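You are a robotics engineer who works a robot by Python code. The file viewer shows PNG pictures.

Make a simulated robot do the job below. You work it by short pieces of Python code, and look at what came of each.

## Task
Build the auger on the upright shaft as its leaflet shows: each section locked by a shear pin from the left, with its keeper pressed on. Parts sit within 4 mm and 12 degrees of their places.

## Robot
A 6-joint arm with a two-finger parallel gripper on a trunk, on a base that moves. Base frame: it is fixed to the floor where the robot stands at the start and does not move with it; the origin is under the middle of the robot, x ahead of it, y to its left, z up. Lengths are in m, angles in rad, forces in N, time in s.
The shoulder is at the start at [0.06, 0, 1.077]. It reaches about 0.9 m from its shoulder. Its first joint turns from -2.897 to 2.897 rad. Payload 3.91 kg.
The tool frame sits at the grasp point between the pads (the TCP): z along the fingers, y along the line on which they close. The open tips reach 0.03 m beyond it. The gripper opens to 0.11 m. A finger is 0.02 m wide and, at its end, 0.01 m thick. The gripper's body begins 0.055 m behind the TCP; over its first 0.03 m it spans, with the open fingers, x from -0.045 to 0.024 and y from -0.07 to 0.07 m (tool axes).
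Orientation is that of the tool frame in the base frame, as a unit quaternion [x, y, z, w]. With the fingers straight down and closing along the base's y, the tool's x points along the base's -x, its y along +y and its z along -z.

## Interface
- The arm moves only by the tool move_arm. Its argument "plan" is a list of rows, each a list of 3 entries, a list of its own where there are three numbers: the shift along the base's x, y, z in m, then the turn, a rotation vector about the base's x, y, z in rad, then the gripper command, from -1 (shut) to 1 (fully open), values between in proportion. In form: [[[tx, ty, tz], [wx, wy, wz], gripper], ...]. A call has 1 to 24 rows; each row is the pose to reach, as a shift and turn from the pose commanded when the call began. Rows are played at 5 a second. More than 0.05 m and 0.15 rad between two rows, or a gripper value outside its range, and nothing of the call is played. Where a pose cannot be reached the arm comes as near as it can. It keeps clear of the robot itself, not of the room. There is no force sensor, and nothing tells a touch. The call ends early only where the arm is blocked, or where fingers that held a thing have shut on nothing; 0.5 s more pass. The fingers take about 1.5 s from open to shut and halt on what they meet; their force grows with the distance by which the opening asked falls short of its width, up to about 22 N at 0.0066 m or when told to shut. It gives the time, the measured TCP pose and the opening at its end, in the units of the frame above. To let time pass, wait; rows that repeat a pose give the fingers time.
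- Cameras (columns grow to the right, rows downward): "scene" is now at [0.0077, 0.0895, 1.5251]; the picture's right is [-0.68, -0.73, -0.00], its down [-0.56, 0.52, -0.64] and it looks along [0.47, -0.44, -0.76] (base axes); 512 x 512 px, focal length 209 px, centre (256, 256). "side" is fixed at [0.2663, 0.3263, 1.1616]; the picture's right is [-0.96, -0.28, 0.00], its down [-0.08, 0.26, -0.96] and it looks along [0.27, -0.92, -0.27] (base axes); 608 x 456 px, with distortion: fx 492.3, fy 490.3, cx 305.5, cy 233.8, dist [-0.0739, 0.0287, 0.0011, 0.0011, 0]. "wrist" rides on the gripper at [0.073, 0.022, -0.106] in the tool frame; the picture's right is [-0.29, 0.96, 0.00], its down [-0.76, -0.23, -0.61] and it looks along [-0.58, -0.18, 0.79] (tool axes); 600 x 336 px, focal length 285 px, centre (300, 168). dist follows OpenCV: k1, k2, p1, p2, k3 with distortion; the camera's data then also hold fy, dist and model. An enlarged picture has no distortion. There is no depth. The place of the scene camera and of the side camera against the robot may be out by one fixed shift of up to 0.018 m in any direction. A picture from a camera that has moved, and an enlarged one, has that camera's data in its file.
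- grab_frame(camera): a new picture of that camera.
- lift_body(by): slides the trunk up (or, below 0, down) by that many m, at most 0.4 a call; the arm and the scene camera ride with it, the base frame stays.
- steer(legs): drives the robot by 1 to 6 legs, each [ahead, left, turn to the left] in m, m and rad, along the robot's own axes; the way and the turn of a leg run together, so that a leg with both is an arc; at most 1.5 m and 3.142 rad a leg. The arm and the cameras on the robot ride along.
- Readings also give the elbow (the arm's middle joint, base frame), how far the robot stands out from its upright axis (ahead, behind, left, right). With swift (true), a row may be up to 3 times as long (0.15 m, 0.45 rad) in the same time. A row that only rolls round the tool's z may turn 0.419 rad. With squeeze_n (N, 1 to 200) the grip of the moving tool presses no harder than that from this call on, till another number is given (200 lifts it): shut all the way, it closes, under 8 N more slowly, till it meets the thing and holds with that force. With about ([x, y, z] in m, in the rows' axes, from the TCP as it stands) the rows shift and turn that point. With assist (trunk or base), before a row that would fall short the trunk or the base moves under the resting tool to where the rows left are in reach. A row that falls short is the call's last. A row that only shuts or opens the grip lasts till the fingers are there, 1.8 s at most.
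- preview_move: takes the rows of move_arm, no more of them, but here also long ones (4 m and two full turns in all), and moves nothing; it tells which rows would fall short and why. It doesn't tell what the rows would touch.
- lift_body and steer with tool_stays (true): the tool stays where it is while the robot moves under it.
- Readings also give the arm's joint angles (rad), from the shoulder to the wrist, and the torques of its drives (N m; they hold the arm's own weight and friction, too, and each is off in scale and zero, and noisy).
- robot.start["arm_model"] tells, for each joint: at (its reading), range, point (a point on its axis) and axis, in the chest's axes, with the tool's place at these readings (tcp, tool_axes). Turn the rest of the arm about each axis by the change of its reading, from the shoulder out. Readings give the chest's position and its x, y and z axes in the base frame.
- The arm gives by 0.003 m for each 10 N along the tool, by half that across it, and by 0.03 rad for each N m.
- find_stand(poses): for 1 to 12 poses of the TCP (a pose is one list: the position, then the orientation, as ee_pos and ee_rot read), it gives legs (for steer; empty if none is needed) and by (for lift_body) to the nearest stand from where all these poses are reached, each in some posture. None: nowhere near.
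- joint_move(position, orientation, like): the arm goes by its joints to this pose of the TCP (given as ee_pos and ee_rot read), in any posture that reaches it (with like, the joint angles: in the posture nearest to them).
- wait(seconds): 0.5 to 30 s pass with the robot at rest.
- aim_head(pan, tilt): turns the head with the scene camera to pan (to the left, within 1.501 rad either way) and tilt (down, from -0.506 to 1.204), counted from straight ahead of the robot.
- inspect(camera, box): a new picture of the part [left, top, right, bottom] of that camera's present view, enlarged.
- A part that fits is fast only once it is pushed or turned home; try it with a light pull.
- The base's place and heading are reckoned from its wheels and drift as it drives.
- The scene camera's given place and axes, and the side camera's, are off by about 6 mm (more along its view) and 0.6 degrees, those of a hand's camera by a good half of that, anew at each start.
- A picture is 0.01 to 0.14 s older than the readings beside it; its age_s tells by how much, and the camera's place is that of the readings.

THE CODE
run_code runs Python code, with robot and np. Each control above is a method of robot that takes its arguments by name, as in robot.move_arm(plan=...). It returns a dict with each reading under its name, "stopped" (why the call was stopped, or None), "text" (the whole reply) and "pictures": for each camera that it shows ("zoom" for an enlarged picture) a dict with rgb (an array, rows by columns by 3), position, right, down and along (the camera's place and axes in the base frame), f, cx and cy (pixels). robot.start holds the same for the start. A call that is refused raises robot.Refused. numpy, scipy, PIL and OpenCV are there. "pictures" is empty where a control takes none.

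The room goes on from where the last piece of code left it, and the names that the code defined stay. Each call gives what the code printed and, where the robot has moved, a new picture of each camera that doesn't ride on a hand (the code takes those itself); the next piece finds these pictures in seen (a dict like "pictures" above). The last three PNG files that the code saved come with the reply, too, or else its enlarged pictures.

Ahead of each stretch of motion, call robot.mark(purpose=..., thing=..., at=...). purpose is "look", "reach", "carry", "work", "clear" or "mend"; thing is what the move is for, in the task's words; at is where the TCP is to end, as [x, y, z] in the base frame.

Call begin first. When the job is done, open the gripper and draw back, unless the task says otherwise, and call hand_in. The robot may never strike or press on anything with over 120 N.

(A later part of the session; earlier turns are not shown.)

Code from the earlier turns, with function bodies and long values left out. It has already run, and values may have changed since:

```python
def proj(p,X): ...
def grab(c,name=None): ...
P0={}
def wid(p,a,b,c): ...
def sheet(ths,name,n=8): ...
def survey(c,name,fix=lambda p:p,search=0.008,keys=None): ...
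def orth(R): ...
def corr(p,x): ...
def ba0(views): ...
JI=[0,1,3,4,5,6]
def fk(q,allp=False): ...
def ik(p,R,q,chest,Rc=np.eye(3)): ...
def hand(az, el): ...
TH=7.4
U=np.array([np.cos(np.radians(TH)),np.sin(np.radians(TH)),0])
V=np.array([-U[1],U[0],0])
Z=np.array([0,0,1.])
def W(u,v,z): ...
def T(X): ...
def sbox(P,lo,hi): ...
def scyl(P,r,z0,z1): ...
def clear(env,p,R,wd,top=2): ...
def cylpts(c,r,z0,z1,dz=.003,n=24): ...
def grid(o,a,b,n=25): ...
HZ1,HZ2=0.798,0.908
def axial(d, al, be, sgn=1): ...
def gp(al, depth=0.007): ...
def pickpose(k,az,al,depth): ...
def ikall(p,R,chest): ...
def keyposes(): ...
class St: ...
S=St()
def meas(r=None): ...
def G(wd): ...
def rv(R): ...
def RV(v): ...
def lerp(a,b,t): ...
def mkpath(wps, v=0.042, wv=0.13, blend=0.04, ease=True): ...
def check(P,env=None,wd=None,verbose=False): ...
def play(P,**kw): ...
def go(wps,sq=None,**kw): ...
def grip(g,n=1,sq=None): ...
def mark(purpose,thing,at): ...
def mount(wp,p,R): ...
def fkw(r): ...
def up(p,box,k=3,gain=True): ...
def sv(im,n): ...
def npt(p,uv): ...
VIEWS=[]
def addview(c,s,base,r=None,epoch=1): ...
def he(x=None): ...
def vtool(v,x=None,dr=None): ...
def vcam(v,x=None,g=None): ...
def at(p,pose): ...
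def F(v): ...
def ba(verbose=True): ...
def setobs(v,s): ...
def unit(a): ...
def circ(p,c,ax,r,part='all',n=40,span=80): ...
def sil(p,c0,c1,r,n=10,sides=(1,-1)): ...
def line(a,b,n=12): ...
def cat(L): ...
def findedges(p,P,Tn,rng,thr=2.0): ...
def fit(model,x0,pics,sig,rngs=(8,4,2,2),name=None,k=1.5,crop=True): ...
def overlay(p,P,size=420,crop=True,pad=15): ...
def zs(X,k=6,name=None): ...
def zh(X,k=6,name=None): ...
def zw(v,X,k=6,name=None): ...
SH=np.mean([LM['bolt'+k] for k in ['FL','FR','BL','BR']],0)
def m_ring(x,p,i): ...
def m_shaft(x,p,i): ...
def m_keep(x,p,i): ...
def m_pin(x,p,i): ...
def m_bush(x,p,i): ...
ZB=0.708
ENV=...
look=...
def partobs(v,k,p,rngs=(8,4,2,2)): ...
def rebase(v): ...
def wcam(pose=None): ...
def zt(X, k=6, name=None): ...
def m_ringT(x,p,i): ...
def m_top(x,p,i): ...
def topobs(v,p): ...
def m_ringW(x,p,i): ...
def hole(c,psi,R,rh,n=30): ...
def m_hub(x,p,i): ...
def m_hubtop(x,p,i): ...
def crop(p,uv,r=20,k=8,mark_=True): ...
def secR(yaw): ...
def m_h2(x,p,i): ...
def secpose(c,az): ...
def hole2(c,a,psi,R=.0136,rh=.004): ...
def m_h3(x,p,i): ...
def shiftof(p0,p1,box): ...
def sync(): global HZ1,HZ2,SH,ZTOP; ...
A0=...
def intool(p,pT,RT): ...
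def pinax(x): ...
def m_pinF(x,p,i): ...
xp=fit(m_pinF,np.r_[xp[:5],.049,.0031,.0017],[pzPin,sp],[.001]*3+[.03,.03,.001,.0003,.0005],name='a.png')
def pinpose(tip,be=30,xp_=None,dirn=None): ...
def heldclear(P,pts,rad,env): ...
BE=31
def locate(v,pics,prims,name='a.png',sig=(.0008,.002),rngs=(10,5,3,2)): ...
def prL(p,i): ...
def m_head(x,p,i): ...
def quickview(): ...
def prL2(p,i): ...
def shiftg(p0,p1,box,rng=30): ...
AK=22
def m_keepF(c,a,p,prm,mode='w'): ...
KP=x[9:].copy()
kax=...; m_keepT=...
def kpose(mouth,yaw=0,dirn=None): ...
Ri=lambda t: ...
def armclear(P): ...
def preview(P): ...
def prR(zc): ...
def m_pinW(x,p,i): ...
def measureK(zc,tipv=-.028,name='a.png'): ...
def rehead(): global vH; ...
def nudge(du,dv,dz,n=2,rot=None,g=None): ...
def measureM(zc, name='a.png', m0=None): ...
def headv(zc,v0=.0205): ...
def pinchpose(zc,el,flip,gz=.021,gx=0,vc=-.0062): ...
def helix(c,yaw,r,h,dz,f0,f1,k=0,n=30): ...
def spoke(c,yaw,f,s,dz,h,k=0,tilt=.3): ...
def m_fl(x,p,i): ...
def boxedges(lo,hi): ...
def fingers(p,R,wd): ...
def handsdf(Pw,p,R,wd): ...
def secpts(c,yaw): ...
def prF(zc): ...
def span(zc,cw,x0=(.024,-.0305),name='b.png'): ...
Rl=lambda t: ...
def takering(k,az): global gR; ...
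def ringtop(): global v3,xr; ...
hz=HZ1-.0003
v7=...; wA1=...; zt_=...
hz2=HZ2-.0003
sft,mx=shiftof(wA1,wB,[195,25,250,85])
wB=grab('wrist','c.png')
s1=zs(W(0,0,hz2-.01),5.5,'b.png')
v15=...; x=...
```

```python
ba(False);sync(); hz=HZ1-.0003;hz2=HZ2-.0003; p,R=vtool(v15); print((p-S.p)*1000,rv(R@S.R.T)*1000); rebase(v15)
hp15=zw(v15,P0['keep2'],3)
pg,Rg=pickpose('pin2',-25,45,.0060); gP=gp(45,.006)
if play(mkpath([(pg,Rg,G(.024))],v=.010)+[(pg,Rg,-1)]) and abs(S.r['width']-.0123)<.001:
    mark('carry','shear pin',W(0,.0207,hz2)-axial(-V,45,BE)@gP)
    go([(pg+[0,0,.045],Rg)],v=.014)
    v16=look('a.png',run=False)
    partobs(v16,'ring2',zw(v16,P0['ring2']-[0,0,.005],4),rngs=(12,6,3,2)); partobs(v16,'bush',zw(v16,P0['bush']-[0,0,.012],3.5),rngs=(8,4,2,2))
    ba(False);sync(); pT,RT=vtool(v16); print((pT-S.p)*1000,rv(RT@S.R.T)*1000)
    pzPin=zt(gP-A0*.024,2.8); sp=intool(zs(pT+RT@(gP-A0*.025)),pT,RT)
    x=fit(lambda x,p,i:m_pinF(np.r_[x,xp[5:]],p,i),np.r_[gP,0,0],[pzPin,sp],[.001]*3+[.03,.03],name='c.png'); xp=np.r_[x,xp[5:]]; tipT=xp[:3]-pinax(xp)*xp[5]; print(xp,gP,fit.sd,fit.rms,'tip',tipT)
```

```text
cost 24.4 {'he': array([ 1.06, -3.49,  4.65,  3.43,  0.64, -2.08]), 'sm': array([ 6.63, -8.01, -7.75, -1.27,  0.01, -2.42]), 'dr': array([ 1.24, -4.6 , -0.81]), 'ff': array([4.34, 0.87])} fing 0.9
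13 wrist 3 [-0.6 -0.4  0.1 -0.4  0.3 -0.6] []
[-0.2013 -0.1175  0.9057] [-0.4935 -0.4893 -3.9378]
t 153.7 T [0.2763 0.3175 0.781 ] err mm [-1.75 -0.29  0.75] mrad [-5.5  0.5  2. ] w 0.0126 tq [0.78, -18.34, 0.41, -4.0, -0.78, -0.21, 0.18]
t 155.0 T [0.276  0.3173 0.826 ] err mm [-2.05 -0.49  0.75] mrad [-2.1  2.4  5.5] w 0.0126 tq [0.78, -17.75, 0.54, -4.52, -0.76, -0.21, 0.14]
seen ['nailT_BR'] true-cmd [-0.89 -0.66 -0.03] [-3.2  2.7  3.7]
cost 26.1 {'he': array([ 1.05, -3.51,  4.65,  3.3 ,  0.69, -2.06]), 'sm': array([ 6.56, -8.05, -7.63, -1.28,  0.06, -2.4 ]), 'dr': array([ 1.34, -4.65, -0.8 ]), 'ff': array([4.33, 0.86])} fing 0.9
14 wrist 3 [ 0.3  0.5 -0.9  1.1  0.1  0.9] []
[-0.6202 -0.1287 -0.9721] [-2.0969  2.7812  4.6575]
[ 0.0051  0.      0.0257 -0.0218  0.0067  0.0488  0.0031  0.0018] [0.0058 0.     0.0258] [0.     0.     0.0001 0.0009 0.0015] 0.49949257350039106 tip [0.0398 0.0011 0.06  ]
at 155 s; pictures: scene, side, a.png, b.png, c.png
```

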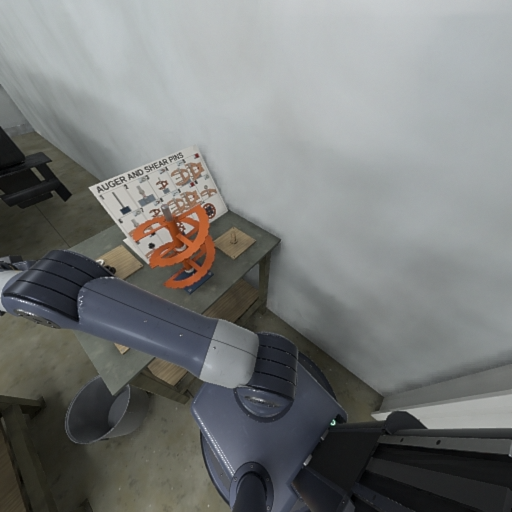

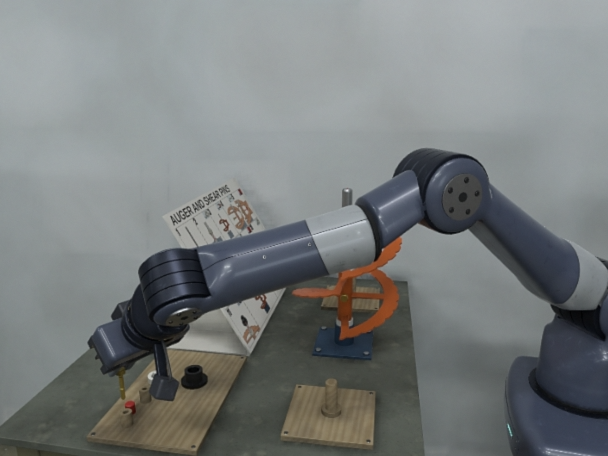

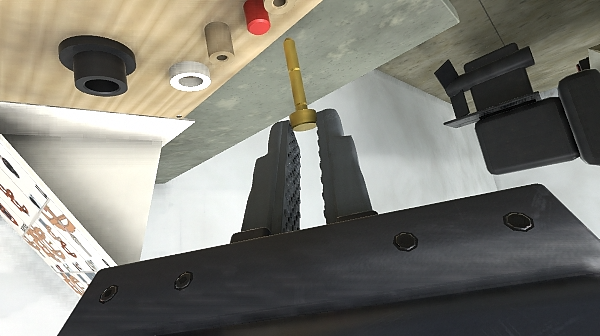

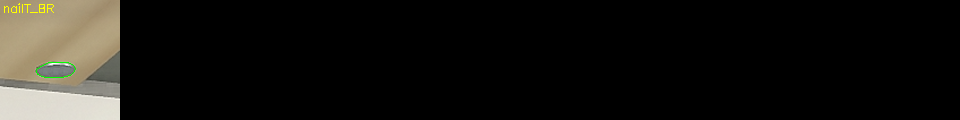

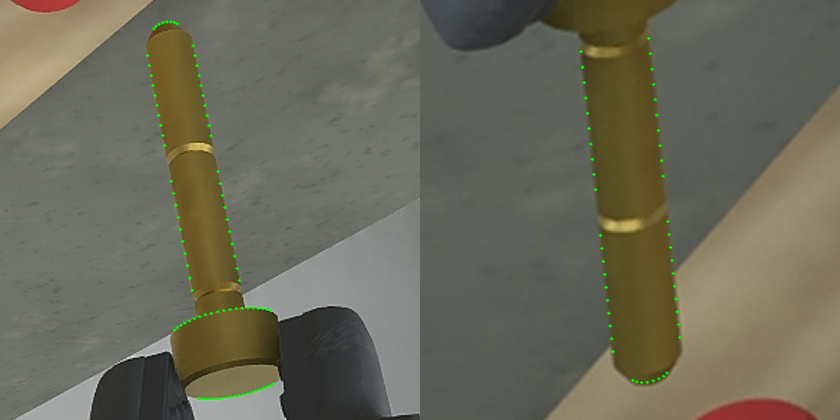

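```python
rebase(v16); ENV.pop('pin2')
pp,Rp=pinpose(W(0,.019,hz2),BE)
print(clear(ENV,*pinpose(W(0,-.0283,hz2),BE),.0125,4))
Rm1=lerp((S.p,S.R,0),(pp,Rp,0),.55)[1]
P=mkpath([(W(.10,.21,1.0),Rm1),pinpose(W(-.045,.04,hz2+.10),BE),pinpose(W(-.028,.022,hz2+.016),BE)+(None,.025),(pp,Rp,None,.010)],blend=.035)
print(heldclear(P,line(xp[:3],tipT)[0],.0031,{k:v for k,v in ENV.items() if k not in ('hub2','shaft')}),armclear(P))
if check(P,ENV,.0125) and preview(P):
    play(P)
    def prU(p,i):
        c=W(0,0,hz2)
        if i==0: return [hole(c,np.radians(TH+90),.0136,.004),sil(p,c-Z*.033,c-Z*.01,.0136,10,(-1,)),sil(p,c+Z*.02,c+Z*.036,.0136,10,(-1,))]
        if i==1: return [circ(p,c-Z*.05,Z,.0136,(-70,0)),circ(p,c-Z*.06,Z,.016,(-80,0))]
        if i==2: return [sil(p,c+Z*.056,c+Z*.088,.0095,20,(-1,))]
    v=quickview(); pics=[zw(v,W(0,.012,hz2),4),zw(v,W(0,.012,hz2-.055),5),zw(v,W(0,.008,hz2+.07),4)]
    pT,RT=locate(v,pics,prU)
    x=fit(lambda x,p,i:m_pinF(np.r_[x,xp[5:]],p,i),xp[:5],[zt(gP-A0*.024,2.8)],[.0002]*3+[.01,.004],name='b.png'); print(x[:3]-pinax(x)*xp[5],tipT)
    print('tip',T(pT+RT@tipT)*1000,'head',T(pT+RT@xp[:3])*1000,hz2,(pT-S.p)*1000,rv(RT@S.R.T)*1000)
    s1=zs(W(0,0.02,hz2),6); sv(overlay(s1,np.array([W(0,.0995,hz2+.0435),W(0,.0136,hz2),W(0,.0995,hz2-.0405)]),700),'c.png')
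```

```text
[(1.3, 'hub2', 'tip'), (5.0, 'shaft', 'tip'), (8.6, 'sec2', 'body'), (10.3, 'sec2', 'box')]
[(np.float64(13.3), 'sec2', 19), (np.float64(15.8), 'sec2', 20), (np.float64(17.1), 'sec2', 18), (np.float64(18.6), 'sec2', 21)] [(136, 'sec2', 21), (140, 'sec2', 20), (141, 'sec2', 0)]
rows 22 ikerr 0.0 max dq [0.02 0.08 0.1  0.04 0.05 0.11] margin [2.12 0.95 0.6  1.45 0.64 1.69] end [-0.61  0.24  2.   -1.42  1.17  0.19] [(11.2, 'sec2', 'tip', 17), (12.9, 'sec2', 'fing', 21), (13.0, 'sec2', 'fing', 20)]
every row is in reach
t 160.4 T [-0.0133  0.0875  0.9219] err mm [-0.19 -1.99 -0.01] mrad [ 4.4 -1.  -2.5] w 0.0126 tq [0.72, -5.92, 0.36, -2.75, -0.95, 0.75, 0.21]
corr [-1.66  0.79  1.45  0.62  3.38 -0.37] sd [0.2  0.1  0.06 0.85 1.51 1.44] rms 0.73
[0.0398 0.001  0.06  ] [0.0398 0.0011 0.06  ]
tip [ -1.0193  18.2526 915.9596] head [ -0.8616  67.0737 916.1614] 0.9147237489412545 [-0.6782 -0.8299  1.5507] [ 3.8659  2.3551 -3.2257]
at 160 s; pictures: scene, side, a.png, b.png, c.png
```

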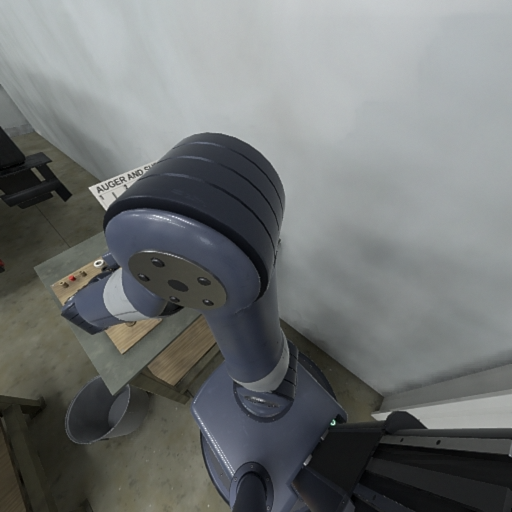

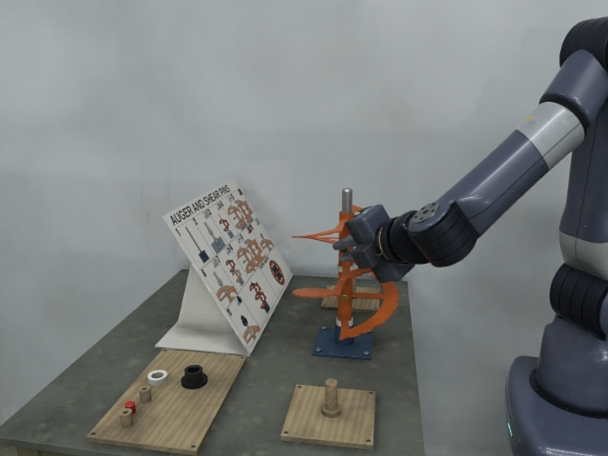

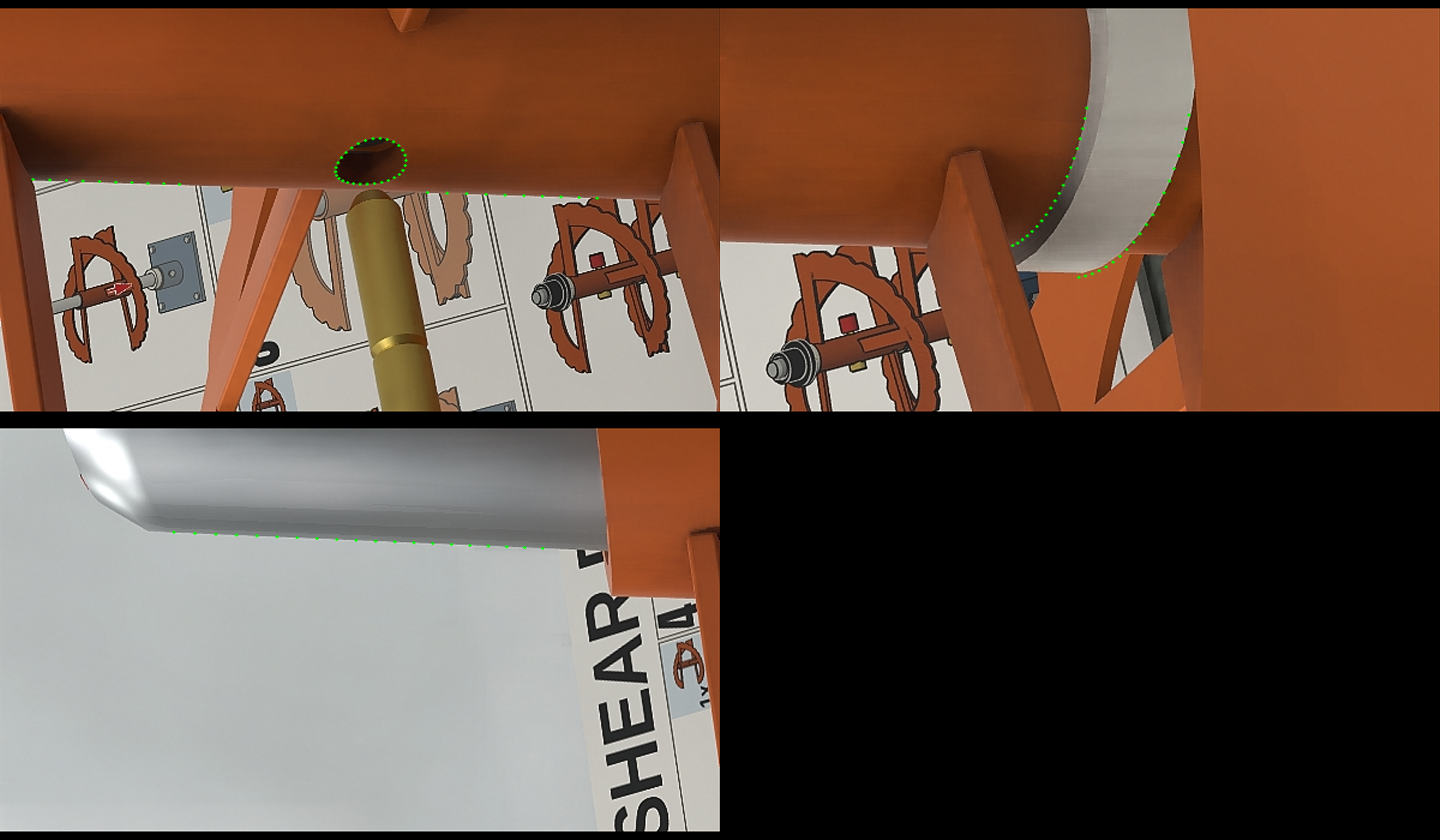

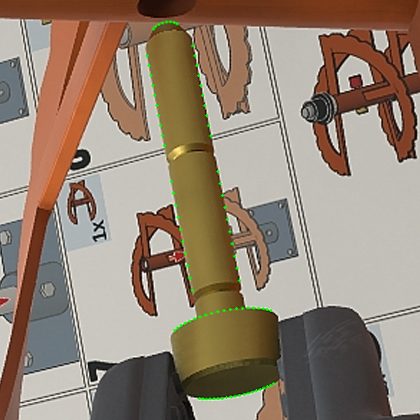

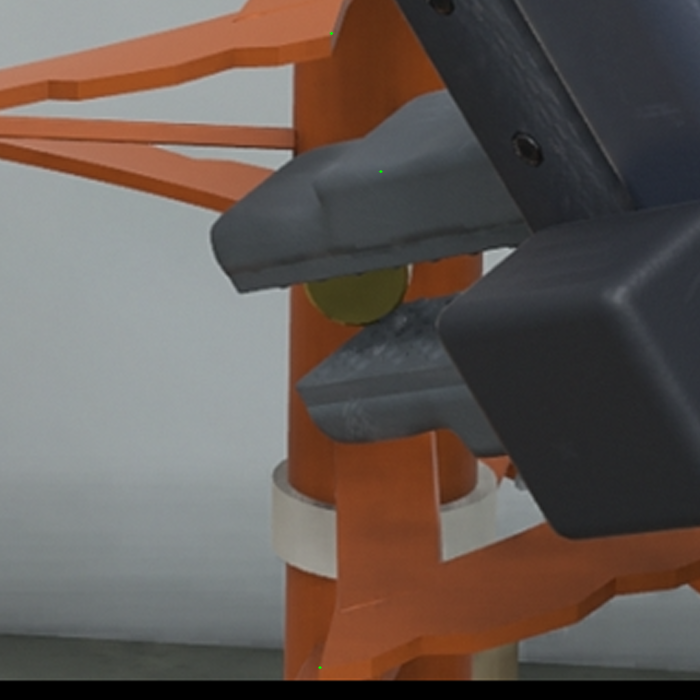

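```python
hd=T(pT+RT@xp[:3])
x=fit(lambda x,p,i:[circ(p,W(x[0],hd[1]-.0006,x[1]),V,.007,'far',span=75)],[hd[0],hd[2]],[s1],.001,rngs=(4,2,2),name='c.png'); print(x*1000,hd*1000)
du=np.clip(x[0]-hd[0],-.001,.001)
S.p,S.R=pT+du*U,RT
mark('work','shear pin',pinpose(W(0,-.0285,hz2),BE)[0])
P=mkpath([pinpose(W(0,.016,hz2),BE)+(None,.002),pinpose(W(0,.004,hz2),BE)+(None,.004),pinpose(W(0,-.004,hz2),BE)+(None,.005)],blend=.001)
play(P)
q=zt(gP-A0*.024,2.8,'a.png'); s_,mx=shiftg(pzPin,q,[285,200,350,300],12); print(s_,mx)
if np.abs(s_).max()<3 and abs((meas()[0]-S.p)@V)<.003:
    play(mkpath([pinpose(W(0,-.0293,hz2-.0002),BE)],v=.005))
    zt(gP-A0*.024,2.8,'b.png')
```

```text
[ -1.0667 916.8681] [ -0.8616  67.0737 916.1614]
t 162.2 T [-0.0131  0.066   0.9211] err mm [-0.23 -0.48 -0.81] mrad [ 4.  -1.4  0.9] w 0.0126 tq [0.9, -5.85, 0.58, -2.82, -0.9, 0.71, 0.14]
[-2.  -0.4] 0.43
t 163.9 T [-0.0133  0.0421  0.9219] err mm [-0.55  0.92  0.19] mrad [ 0.2 -3.6  1.4] w 0.0126 tq [1.22, -5.22, 1.08, -2.81, -0.54, 0.68, 0.09]
at 164 s; pictures: scene, side, c.png, a.png, b.png
```

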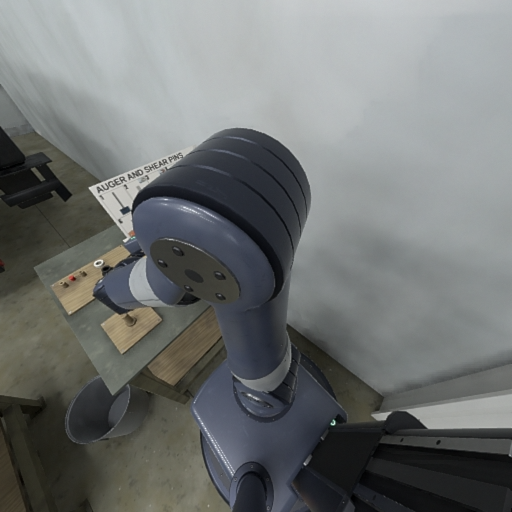

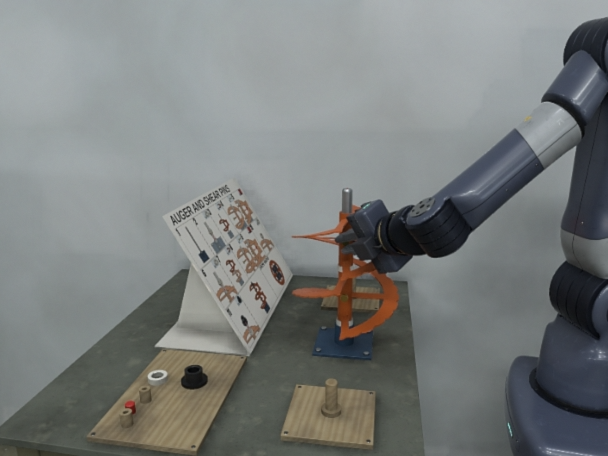

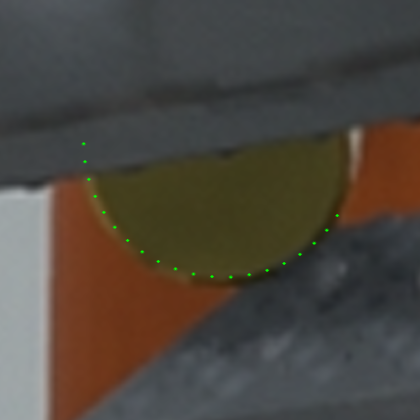

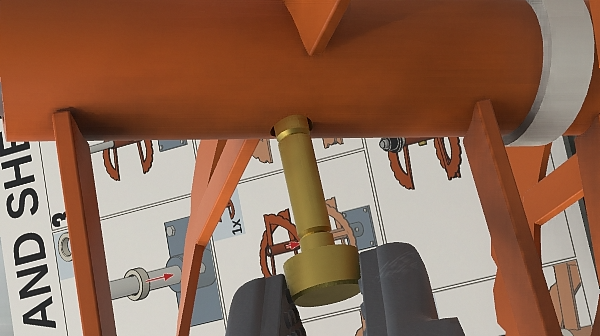

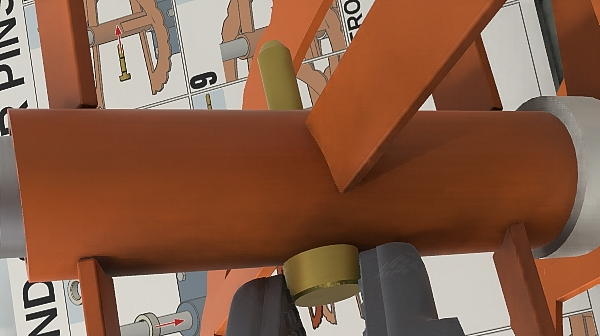

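```python
ims=[]
for hk,pk in (('h1','pin1'),('h2','pin2')):
    c0=P0[pk].copy(); c0[2]=ZB+.022
    pics=[zs(c0),F(v15)(hp15)]
    x=fit(lambda x,p,i:[circ(p,x[:3],Z,x[3],'near'),sil(p,x[:3]-Z*.002,x[:3]-Z*.02,x[3],10),circ(p,np.r_[x[:2],ZB],Z,x[3],'near')],np.r_[c0,.0085],pics,[.0005,.0005,.002,.001]); print(T(x[:3]),x[2]-ZB,x[3],T(x[:3])-T(P0['keep2'])); ims+=fit.ims
    ENV[hk]=cylpts(x[:3],x[3],ZB,x[2],.002,48)
sheet(ims,'a.png',4)
ch=np.array(S.r['chest position']); E3={k:v for k,v in ENV.items() if k not in('keep2','table')}
for al in (22,28):
  for az in (35,25,15,7,0,-20,-45,-55,-65):
    p,R=pickpose('keep2',az,al,.009); print(al,az,clear(E3,p,R,.0195,2),clear(E3,p+.003*Z,R,.0195,1),[np.round(q[JI],2) for q in ikall(p,R,ch)][:1],len(ikall(p+.04*Z,R,ch)))
```

```text
[0.29   0.2498 0.731 ] 0.0219728073947576 0.00860212011548985 [-0.009  -0.0317  0.0061]
[0.2899 0.3099 0.7311] 0.022044108462668466 0.0086159359056406 [-0.0091  0.0283  0.0061]
22 35 [(0.9, 'h2', 'tip'), (3.9, 'h1', 'tip')] [(0.9, 'h2', 'tip')] [array([-0.36,  1.19,  0.56,  0.11,  1.02, -0.29])] 1
22 25 [(1.4, 'h2', 'tip'), (2.2, 'h1', 'tip')] [(1.4, 'h2', 'tip')] [array([-0.38,  1.18,  0.58,  0.02,  0.99, -0.06])] 1
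22 15 [(0.9, 'h2', 'tip'), (2.2, 'h1', 'tip')] [(0.9, 'h2', 'tip')] [array([-0.41,  1.19,  0.57, -0.06,  1.  ,  0.17])] 1
22 7 [(-0.1, 'h2', 'tip'), (3.4, 'h1', 'tip')] [(-0.1, 'h2', 'tip')] [array([-0.42,  1.2 ,  0.55, -0.13,  1.03,  0.35])] 1
22 0 [(-0.8, 'h2', 'tip'), (4.3, 'h1', 'tip')] [(-0.3, 'h2', 'tip')] [array([-0.44,  1.21,  0.52, -0.18,  1.06,  0.5 ])] 1
22 -20 [(1.7, 'h2', 'tip'), (4.0, 'h1', 'tip')] [(2.8, 'h2', 'tip')] [array([-0.47,  1.29,  0.36, -0.3 ,  1.23,  0.89])] 2
22 -45 [(0.6, 'h1', 'tip'), (8.0, 'h2', 'tip')] [(0.6, 'h1', 'tip')] [] 0
22 -55 [(1.9, 'h1', 'tip'), (9.8, 'h2', 'tip')] [(2.0, 'h1', 'tip')] [] 0
22 -65 [(5.0, 'h1', 'tip'), (12.0, 'h2', 'tip')] [(5.0, 'h1', 'tip')] [] 0
28 35 [(0.9, 'h2', 'tip'), (3.1, 'h1', 'tip')] [(0.9, 'h2', 'tip')] [array([-0.35,  1.13,  0.72,  0.16,  0.82, -0.34])] 1
28 25 [(1.4, 'h2', 'tip'), (1.6, 'h1', 'tip')] [(1.4, 'h2', 'tip')] [array([-0.38,  1.12,  0.74,  0.04,  0.8 , -0.07])] 1
28 15 [(0.9, 'h2', 'tip'), (2.0, 'h1', 'tip')] [(0.9, 'h2', 'tip')] [array([-0.41,  1.12,  0.73, -0.1 ,  0.8 ,  0.2 ])] 1
28 7 [(-0.1, 'h2', 'tip'), (3.4, 'h1', 'tip')] [(-0.1, 'h2', 'tip')] [array([-0.43,  1.13,  0.71, -0.19,  0.84,  0.41])] 1
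28 0 [(-1.0, 'h2', 'tip'), (4.3, 'h1', 'tip')] [(-0.5, 'h2', 'tip')] [array([-0.45,  1.15,  0.68, -0.27,  0.89,  0.58])] 1
28 -20 [(1.0, 'h2', 'tip'), (4.0, 'h1', 'tip')] [(2.4, 'h2', 'tip')] [array([-0.5 ,  1.23,  0.51, -0.41,  1.1 ,  0.98])] 2
28 -45 [(0.3, 'h1', 'tip'), (7.0, 'h2', 'tip')] [(0.4, 'h1', 'tip')] [] 0
28 -55 [(1.6, 'h1', 'tip'), (8.7, 'h2', 'tip')] [(1.7, 'h1', 'tip')] [] 0
28 -65 [(4.7, 'h1', 'tip'), (11.0, 'h2', 'tip')] [(4.7, 'h1', 'tip')] [] 0
at 164 s; pictures: a.png
```

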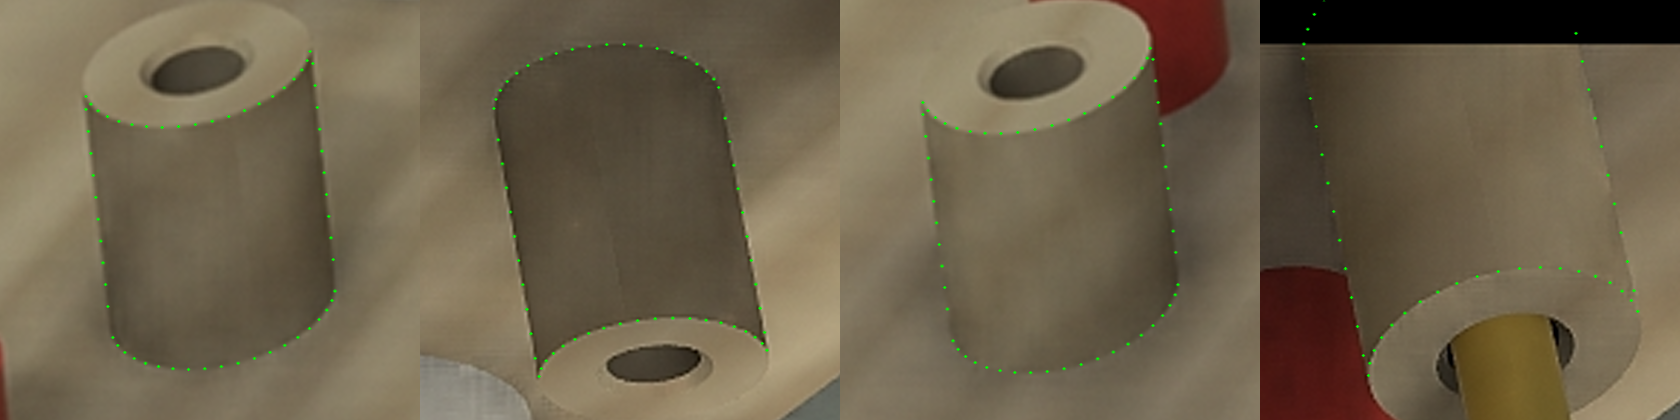

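```python
E4={k:ENV[k] for k in ['h1','h2','ring2','bush']}
for az in (-35,-30,-25,-20,-15,50,60,70,80):
    for s in (0,.0015,.003):
        p,R=pickpose('keep2',az,22,.009); f=unit([R[0,2],R[1,2],0]); p=p+s*f
        print(az,s,clear(E4,p,R,.0205,2),[np.round(q[JI],2) for q in ikall(p,R,ch)][:1] if s==.003 else '',len(ikall(p+.04*Z,R,ch)) if s==.003 else '')
```

```text
-35 0 [(0.8, 'h1', 'tip'), (6.0, 'h2', 'tip')]  
-35 0.0015 [(0.7, 'h1', 'tip'), (7.4, 'h2', 'tip')]  
-35 0.003 [(0.7, 'h1', 'tip'), (8.7, 'h2', 'tip')] [array([-0.49,  1.43,  0.08, -0.34,  1.45,  1.11])] 0
-30 0 [(1.8, 'h1', 'tip'), (4.7, 'h2', 'tip')]  
-30 0.0015 [(1.8, 'h1', 'tip'), (6.1, 'h2', 'tip')]  
-30 0.003 [(1.8, 'h1', 'tip'), (7.5, 'h2', 'tip')] [array([-0.48,  1.37,  0.2 , -0.33,  1.37,  1.04])] 2
-25 0 [(2.8, 'h1', 'tip'), (3.2, 'h2', 'tip')]  
-25 0.0015 [(2.8, 'h1', 'tip'), (4.6, 'h2', 'tip')]  
-25 0.003 [(2.8, 'h1', 'tip'), (6.0, 'h2', 'tip')] [array([-0.48,  1.33,  0.28, -0.31,  1.3 ,  0.96])] 2
-20 0 [(1.6, 'h2', 'tip'), (3.5, 'h1', 'tip')]  
-20 0.0015 [(3.0, 'h2', 'tip'), (3.5, 'h1', 'tip')]  
-20 0.003 [(3.5, 'h1', 'tip'), (4.4, 'h2', 'tip')] [array([-0.47,  1.3 ,  0.34, -0.29,  1.24,  0.88])] 2
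-15 0 [(0.3, 'h2', 'tip'), (3.9, 'h1', 'tip')]  
-15 0.0015 [(1.5, 'h2', 'tip'), (3.9, 'h1', 'tip')]  
-15 0.003 [(2.9, 'h2', 'tip'), (3.9, 'h1', 'tip')] [array([-0.46,  1.28,  0.39, -0.27,  1.19,  0.79])] 1
50 0 [(-1.7, 'h2', 'tip'), (8.2, 'h1', 'tip')]  
50 0.0015 [(-1.9, 'h2', 'tip'), (9.6, 'h1', 'tip')]  
50 0.003 [(-1.9, 'h2', 'tip'), (11.0, 'h1', 'tip')] [array([-0.33,  1.24,  0.47,  0.22,  1.11, -0.6 ])] 1
60 0 [(-2.0, 'h2', 'tip'), (10.6, 'h1', 'tip')]  
60 0.0015 [(-2.6, 'h2', 'tip'), (12.0, 'h1', 'tip')]  
60 0.003 [(-3.1, 'h2', 'tip'), (13.4, 'h1', 'tip')] [array([-0.32,  1.28,  0.39,  0.27,  1.19, -0.79])] 1
70 0 [(-0.8, 'h2', 'tip'), (12.4, 'h1', 'tip')]  
70 0.0015 [(-1.6, 'h2', 'tip'), (13.8, 'h1', 'tip')]  
70 0.003 [(-2.5, 'h2', 'tip'), (15.1, 'h1', 'tip')] [array([-0.3 ,  1.34,  0.27,  0.31,  1.3 , -0.97])] 2
80 0 [(1.8, 'h2', 'tip'), (14.6, 'h1', 'tip')]  
80 0.0015 [(0.4, 'h2', 'tip'), (15.9, 'h1', 'tip')]  
80 0.003 [(-0.7, 'h2', 'tip'), (17.2, 'h1', 'tip')] [array([-0.29,  1.43,  0.08,  0.34,  1.46, -1.11])] 0
at 164 s; pictures: none, as the robot has not moved
```

```python
def k2pose():
    p,R=pickpose('keep2',-20,AK,.0095); return p+.0025*unit([R[0,2],R[1,2],0]),R
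pg,Rg=k2pose(); p0=S.p.copy(); Rr=S.R.copy()
ENV['pinU']=np.r_[cat([circ(dict(position=W(-1,0,1)),W(0,v_,hz2),V,r_) for v_,r_ in ((.02,.007),(.014,.007))])[0]]
S.g=G(.021); Rm1=lerp((p0,Rr,0),(pg,Rg,0),.5)[1]
P=mkpath([(p0+.010*V-.018*Rr[:,2],None,None,.015),(p0+.028*V-.036*U+.032*Z,None,None,.025),(p0+.08*V-.03*U+.09*Z,None),(W(.10,.21,.97),Rm1),(pg+[-.012,-.005,.08],Rg),(pg+[0,0,.024],Rg,None,.025)],blend=.03,wv=.14)
S.g=-1
if check(P,ENV) and preview(P):
    print(armclear(P))
    mark('clear','shear pin',P[5][0]); play([(p0,Rr,G(.021))]+P[:6]); mark('reach','keeper',pg); play(P[6:])
    v17=look('a.png',run=False); ims=[]
    pk=zw(v17,P0['keep2']-[0,0,.007],5)
    x=fit(lambda x,p,i:m_keepF(x,Z,p,KP),P0['keep2'],[pk],.002,rngs=(14,6,3,2)); ims+=fit.ims; print((x-P0['keep2'])*1000); xk2=x
    x=partobs(v17,'ring2',zw(v17,P0['ring2']-[0,0,.005],3.5),rngs=(14,6,3,2)); print((x-P0['ring2'])*1000); ims+=fit.ims
    sheet(ims,'c.png',2)
```

```text
rows 21 ikerr 0.0 max dq [0.07 0.11 0.14 0.08 0.09 0.09] margin [2.13 0.78 0.28 1.35 0.57 2.14] end [-0.47  1.28  0.31 -0.29  1.29  0.86] [(3.8, 'pinU', 'tip', 0), (7.6, 'sec2', 'fing', 1), (7.7, 'sec2', 'tip', 2)]
every row is in reach
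[(82, 'sec2', 19), (83, 'sec2', 20), (84, 'sec2', 18)]
t 166.0 T [-0.0198  0.1369  1.0059] err mm [0.84 2.31 0.69] mrad [ 3.  -0.2  0.4] w 0.0206 tq [1.24, -6.02, 0.98, -3.89, -1.12, 0.21, 0.18]
t 170.0 T [0.2956 0.2816 0.7692] err mm [ 0.44 -1.78 -1.84] mrad [-4.2  2.7  4.1] w 0.0206 tq [0.55, -18.25, 0.42, -4.43, -0.41, -0.3, 0.08]
seen ['nailT_BL', 'nailT_BR'] true-cmd [ 1.52 -1.74 -2.51] [-4.9  2.4  4. ]
[-0.2329 -0.9404  0.944 ]
[ 0.0511 -1.0845  0.4571]
at 170 s; pictures: scene, side, a.png, b.png, c.png
```

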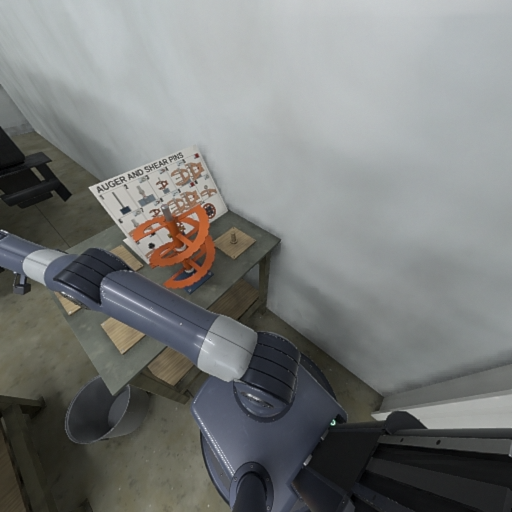

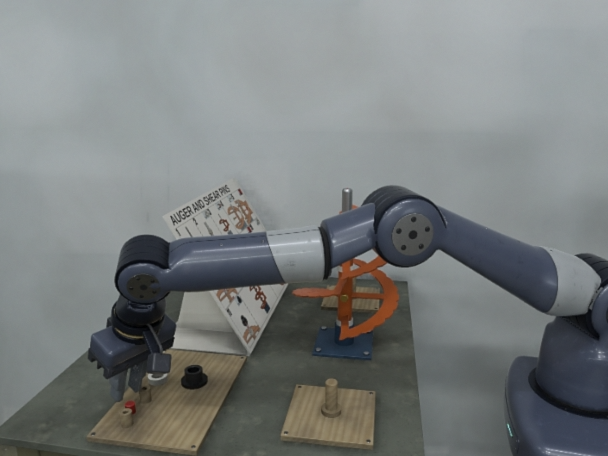

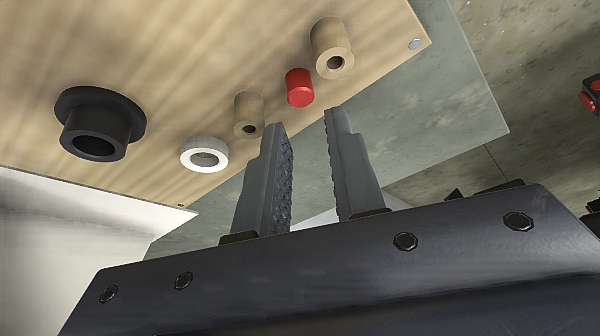

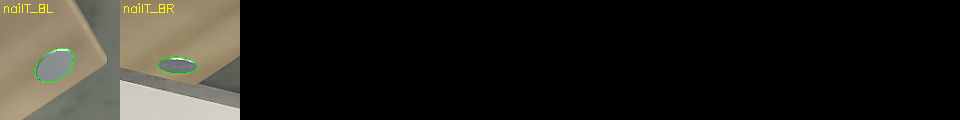

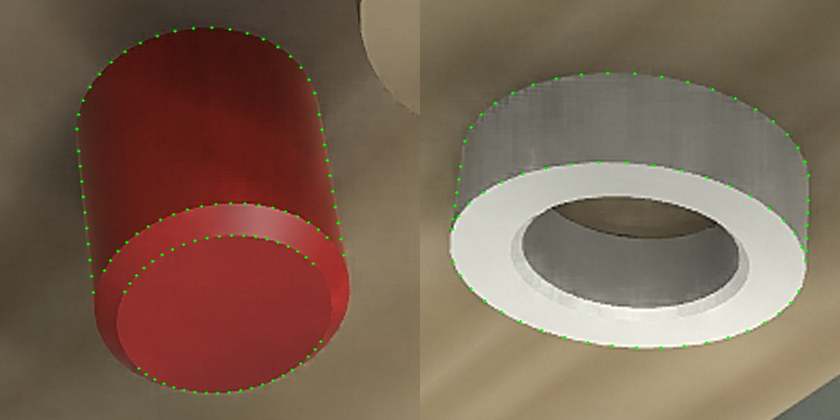

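```python
rebase(v17); S.p=S.p-(xk2-P0['keep2']); VIEWS[:]=[v for v in VIEWS if v is not v17]
pg,Rg=k2pose(); gK=Rg.T@(P0['keep2']-pg); AKv=Rg.T@Z
play(mkpath([(pg+[0,0,.019],Rg,None,.004),(pg,Rg,None,.008)],blend=.002))
zt(gK-AKv*.008,2.5,'a.png')
if play([(pg,Rg,-1)]) and abs(S.r['width']-.0138)<.001:
    mark('carry','keeper',W(0,-.032,hz2)-axial(V,AK,-6)@gK)
    go([(pg+[-.004,0,.05],Rg)],v=.02)
    v18=look('b.png',run=False)
    partobs(v18,'ring2',zw(v18,P0['ring2']-[0,0,.005],4),rngs=(14,6,3,2));partobs(v18,'bush',zw(v18,P0['bush']-[0,0,.012],3.5),rngs=(8,4,2,2)); ba(False); sync(); pT,RT=vtool(v18)
    pzK=zt(gK-AKv*.008,6,'b.png'); sp=intool(zs(pT+RT@gK),pT,RT)
    xk=fit(m_keepT,np.r_[gK,0,0],[pzK],[.001]*3+[.02]*2,rngs=(14,6,3,2));print(xk,gK,fit.sd,fit.rms)
    sheet([overlay(q,cat(m_keepT(xk,q,0))[0]) for q in (pzK,sp)],'c.png',2)
```

```text
t 171.1 T [0.2943 0.2845 0.7502] err mm [-1.16  0.92  3.16] mrad [ 0.8 -2.6 -5. ] w 0.0206 tq [0.73, -19.02, 0.46, -4.46, -0.54, -0.43, 0.18]
t 171.7 T [0.2943 0.2846 0.7501] err mm [-1.16  1.02  3.06] mrad [ 0.4 -2.5 -3.1] w 0.0139 tq [0.81, -19.06, 0.9, -4.43, -0.37, -0.28, 0.15]
t 173.0 T [0.2897 0.2853 0.8008] err mm [-1.86  1.12  3.76] mrad [ 0.4 -2.5 -3.1] w 0.0139 tq [1.28, -18.4, 0.4, -4.11, -0.38, -0.28, 0.12]
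seen ['nailT_BL', 'nailT_BR'] true-cmd [-0.84  1.73  3.57] [-0.8 -2.1 -4.2]
cost 27.8 {'he': array([ 1.04, -3.51,  4.68,  3.23,  0.65, -1.98]), 'sm': array([ 6.57, -8.02, -7.69, -1.15,  0.02, -2.33]), 'dr': array([ 1.33, -4.64, -0.74]), 'ff': array([4.32, 0.85])} fing 1.0
15 wrist 4 [-0.6 -0.1 -1.   0.7  0.6 -0.9] []
[ 0.004   0.      0.0244 -0.0009  0.0031] [ 0.0045 -0.      0.022 ] [0.     0.     0.0001 0.0009 0.001 ] 0.6237848854308808
at 173 s; pictures: scene, side, a.png, b.png, c.png
```

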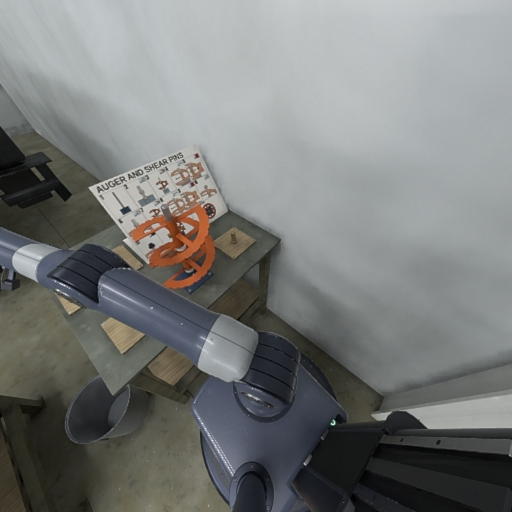

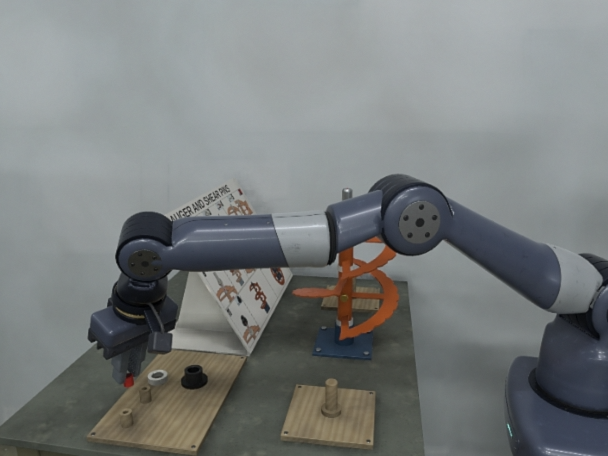

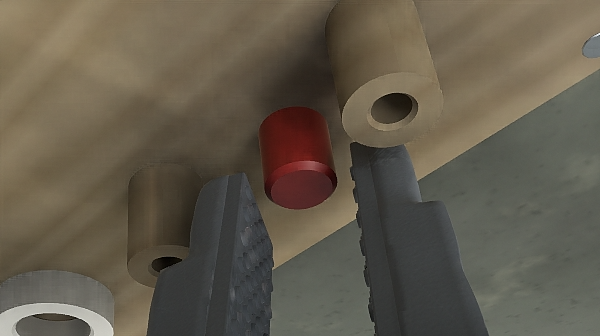

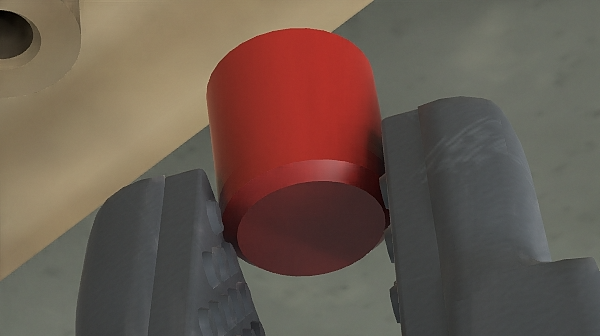

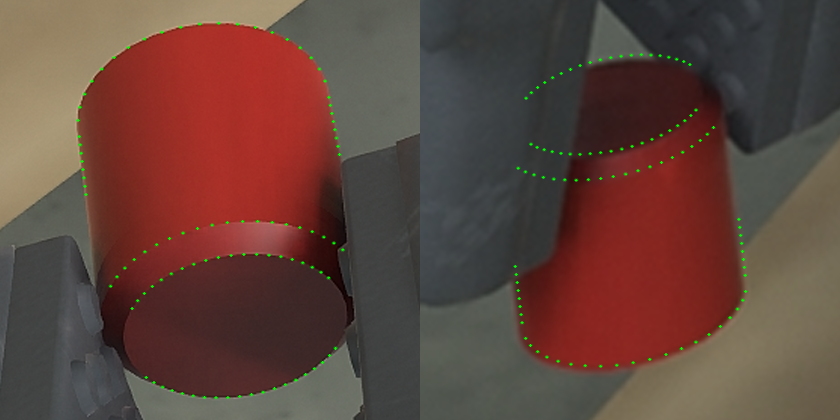

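```python
xk[:3]+=[-.0002,0,.0004]; rebase(v18); ENV.pop('keep2'); hz=HZ1-.0003;hz2=HZ2-.0003
pE,RE=kpose(W(-.084,-.088,hz2-.016),-26); sp_=(S.p,S.R)
Ri=lambda t: lerp((sp_[0],sp_[1],0),(pE,RE,0),t)[1]
Pa=mkpath([(W(.20,.21,.98),Ri(0.0)),(W(.05,.04,1.10),Ri(.15)),(W(-.05,-.09,1.08),Ri(.5)),(W(-.118,-.125,.985),Ri(.88)),(pE,RE,None,.025)],blend=.05)
S.p,S.R=pE,RE
Pb=mkpath([kpose(W(-.03,-.052,hz2-.011),-10)+(None,.02),kpose(W(0,-.0335,hz2-.0004))+(None,.012)],blend=.015)
S.p,S.R=sp_
print(len(Pa),len(Pb),heldclear(Pa+Pb,line(xk[:3],xk[:3]-kax(xk)*.016)[0],.0075,ENV),armclear(Pa+Pb),clear(ENV,*kpose(W(0,-.0165,hz2)),.02,4))
if check(Pa+Pb,ENV,.014) and preview(Pa+Pb):
    if play(Pa) and play(Pb):
        rehead(); xpn,m,a_,(pT,RT)=measureK(hz2,-.0288); zh(W(0,-.01,hz2),11,'b.png')
```

```text
24 9 [(np.float64(12.6), 'hub2', 32), (np.float64(14.9), 'hub2', 31), (np.float64(16.5), 'shaft', 32), (np.float64(18.5), 'sec2', 21)] [(36, 'wall', 27), (36, 'wall', 28), (36, 'wall', 30)] [(4.0, 'sec2', 'fing'), (7.3, 'sec1', 'body'), (11.2, 'sec2', 'body'), (11.9, 'hub2', 'tip')]
rows 33 ikerr 0.0 max dq [0.18 0.11 0.11 0.2  0.07 0.18] margin [1.8  0.83 0.28 1.53 0.07 1.97] end [ 0.71  0.8   1.46  1.31  1.94 -0.82] [(12.2, 'sec2', 'fing', 31), (12.3, 'sec2', 'fing', 32), (12.4, 'sec2', 'fing', 30)]
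every row is in reach
t 178.7 T [-0.1082 -0.1234  0.899 ] err mm [-1.04 -1.76  0.75] mrad [ 5.3  1.  -4.7] w 0.0139 tq [0.74, -9.63, 0.31, -1.59, 0.44, 1.04, 0.15]
t 181.1 T [-0.0055 -0.0738  0.9139] err mm [0.36 0.19 0.05] mrad [ 4.7  5.8 -6.1] w 0.0139 tq [0.06, -12.54, 0.08, -2.17, 0.5, 0.76, 0.15]
head 12 3.2 shift at pin px [[-0.2188 -0.0918]]
corr [-0.73 -0.99  0.81  0.53 -2.35  0.37] sd [0.15 0.07 0.14 1.44 0.88 1.97] rms 0.65
pin tip [  0.46 -28.56 914.68] [ 0.0044 -0.0003] sd [0.05 0.03 0.02 1.45 1.07]
mouth [  1.03 -33.43 915.04] dir 0.0028 0.0026 corr [-0.03  0.3  -0.08  2.77  3.02] sd [0.05 0.04 0.01 1.45 1.43]
mouth - tip [ 0.58 -4.86  0.37]
at 181 s; pictures: scene, side, c.png, a.png, b.png
```

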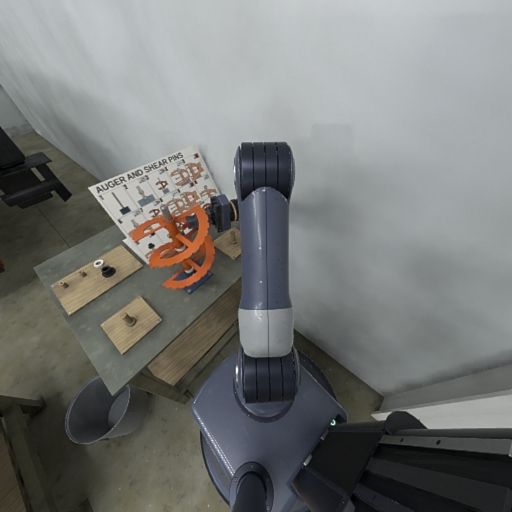

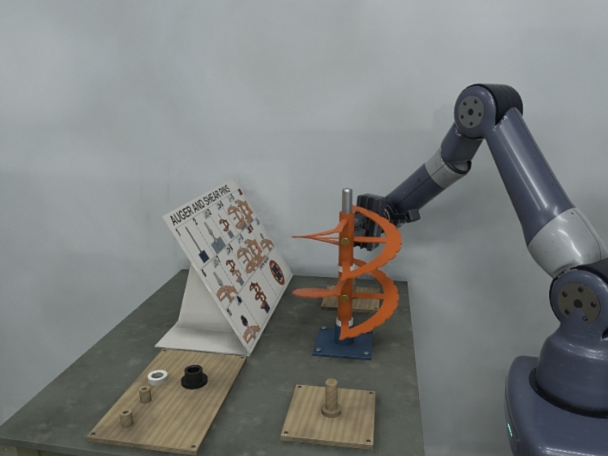

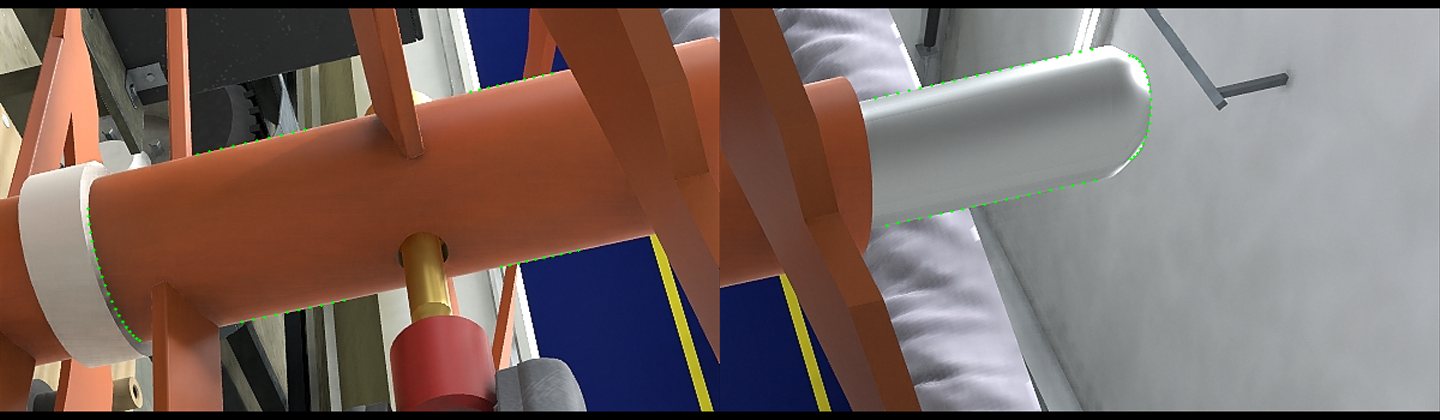

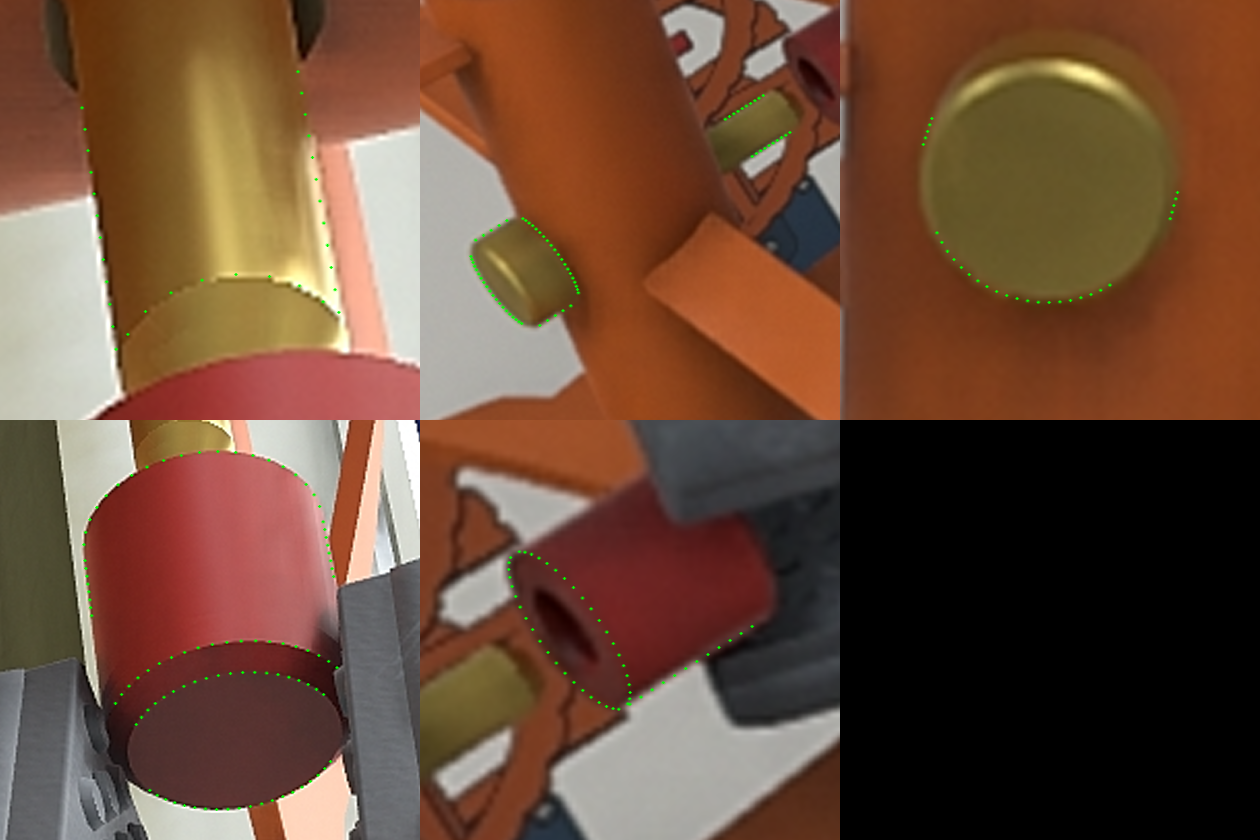

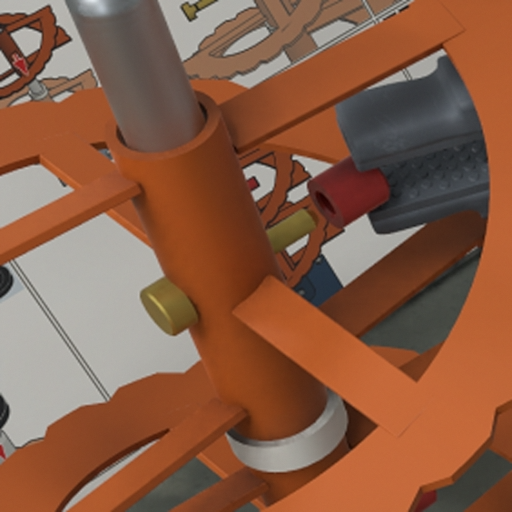

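```python
mark('work','keeper',S.p+.016*V)
nudge(-.58,5.3,-.33,n=4)
xpn,m=measureM(hz2)
```

```text
t 182.5 T [-0.0057 -0.0682  0.9135] err mm [ 0.71  0.5  -0.02] mrad [ 2.5  1.8 -1.8] w 0.0139 tq [0.5, -12.55, 0.7, -2.67, 0.44, 0.78, 0.17]
head 12 3.3 shift at pin px [[ 0.0014 -0.0105]]
corr [ 0.01  1.02  0.05 -0.7  -0.48 -0.06] sd [0.14 0.07 0.13 1.4  0.9  1.97] rms 0.69
pin tip [ -0.65 -28.4  915.65] [ 0.027 -0.019] mouth [ -0.05 -27.67 914.54] dir -0.0018 -0.0019 corr [-0.52 -0.12 -0.07  4.21  2.56]
mouth - tip [ 0.6   0.73 -1.1 ]
at 183 s; pictures: scene, side, b.png, a.png, c.png
```

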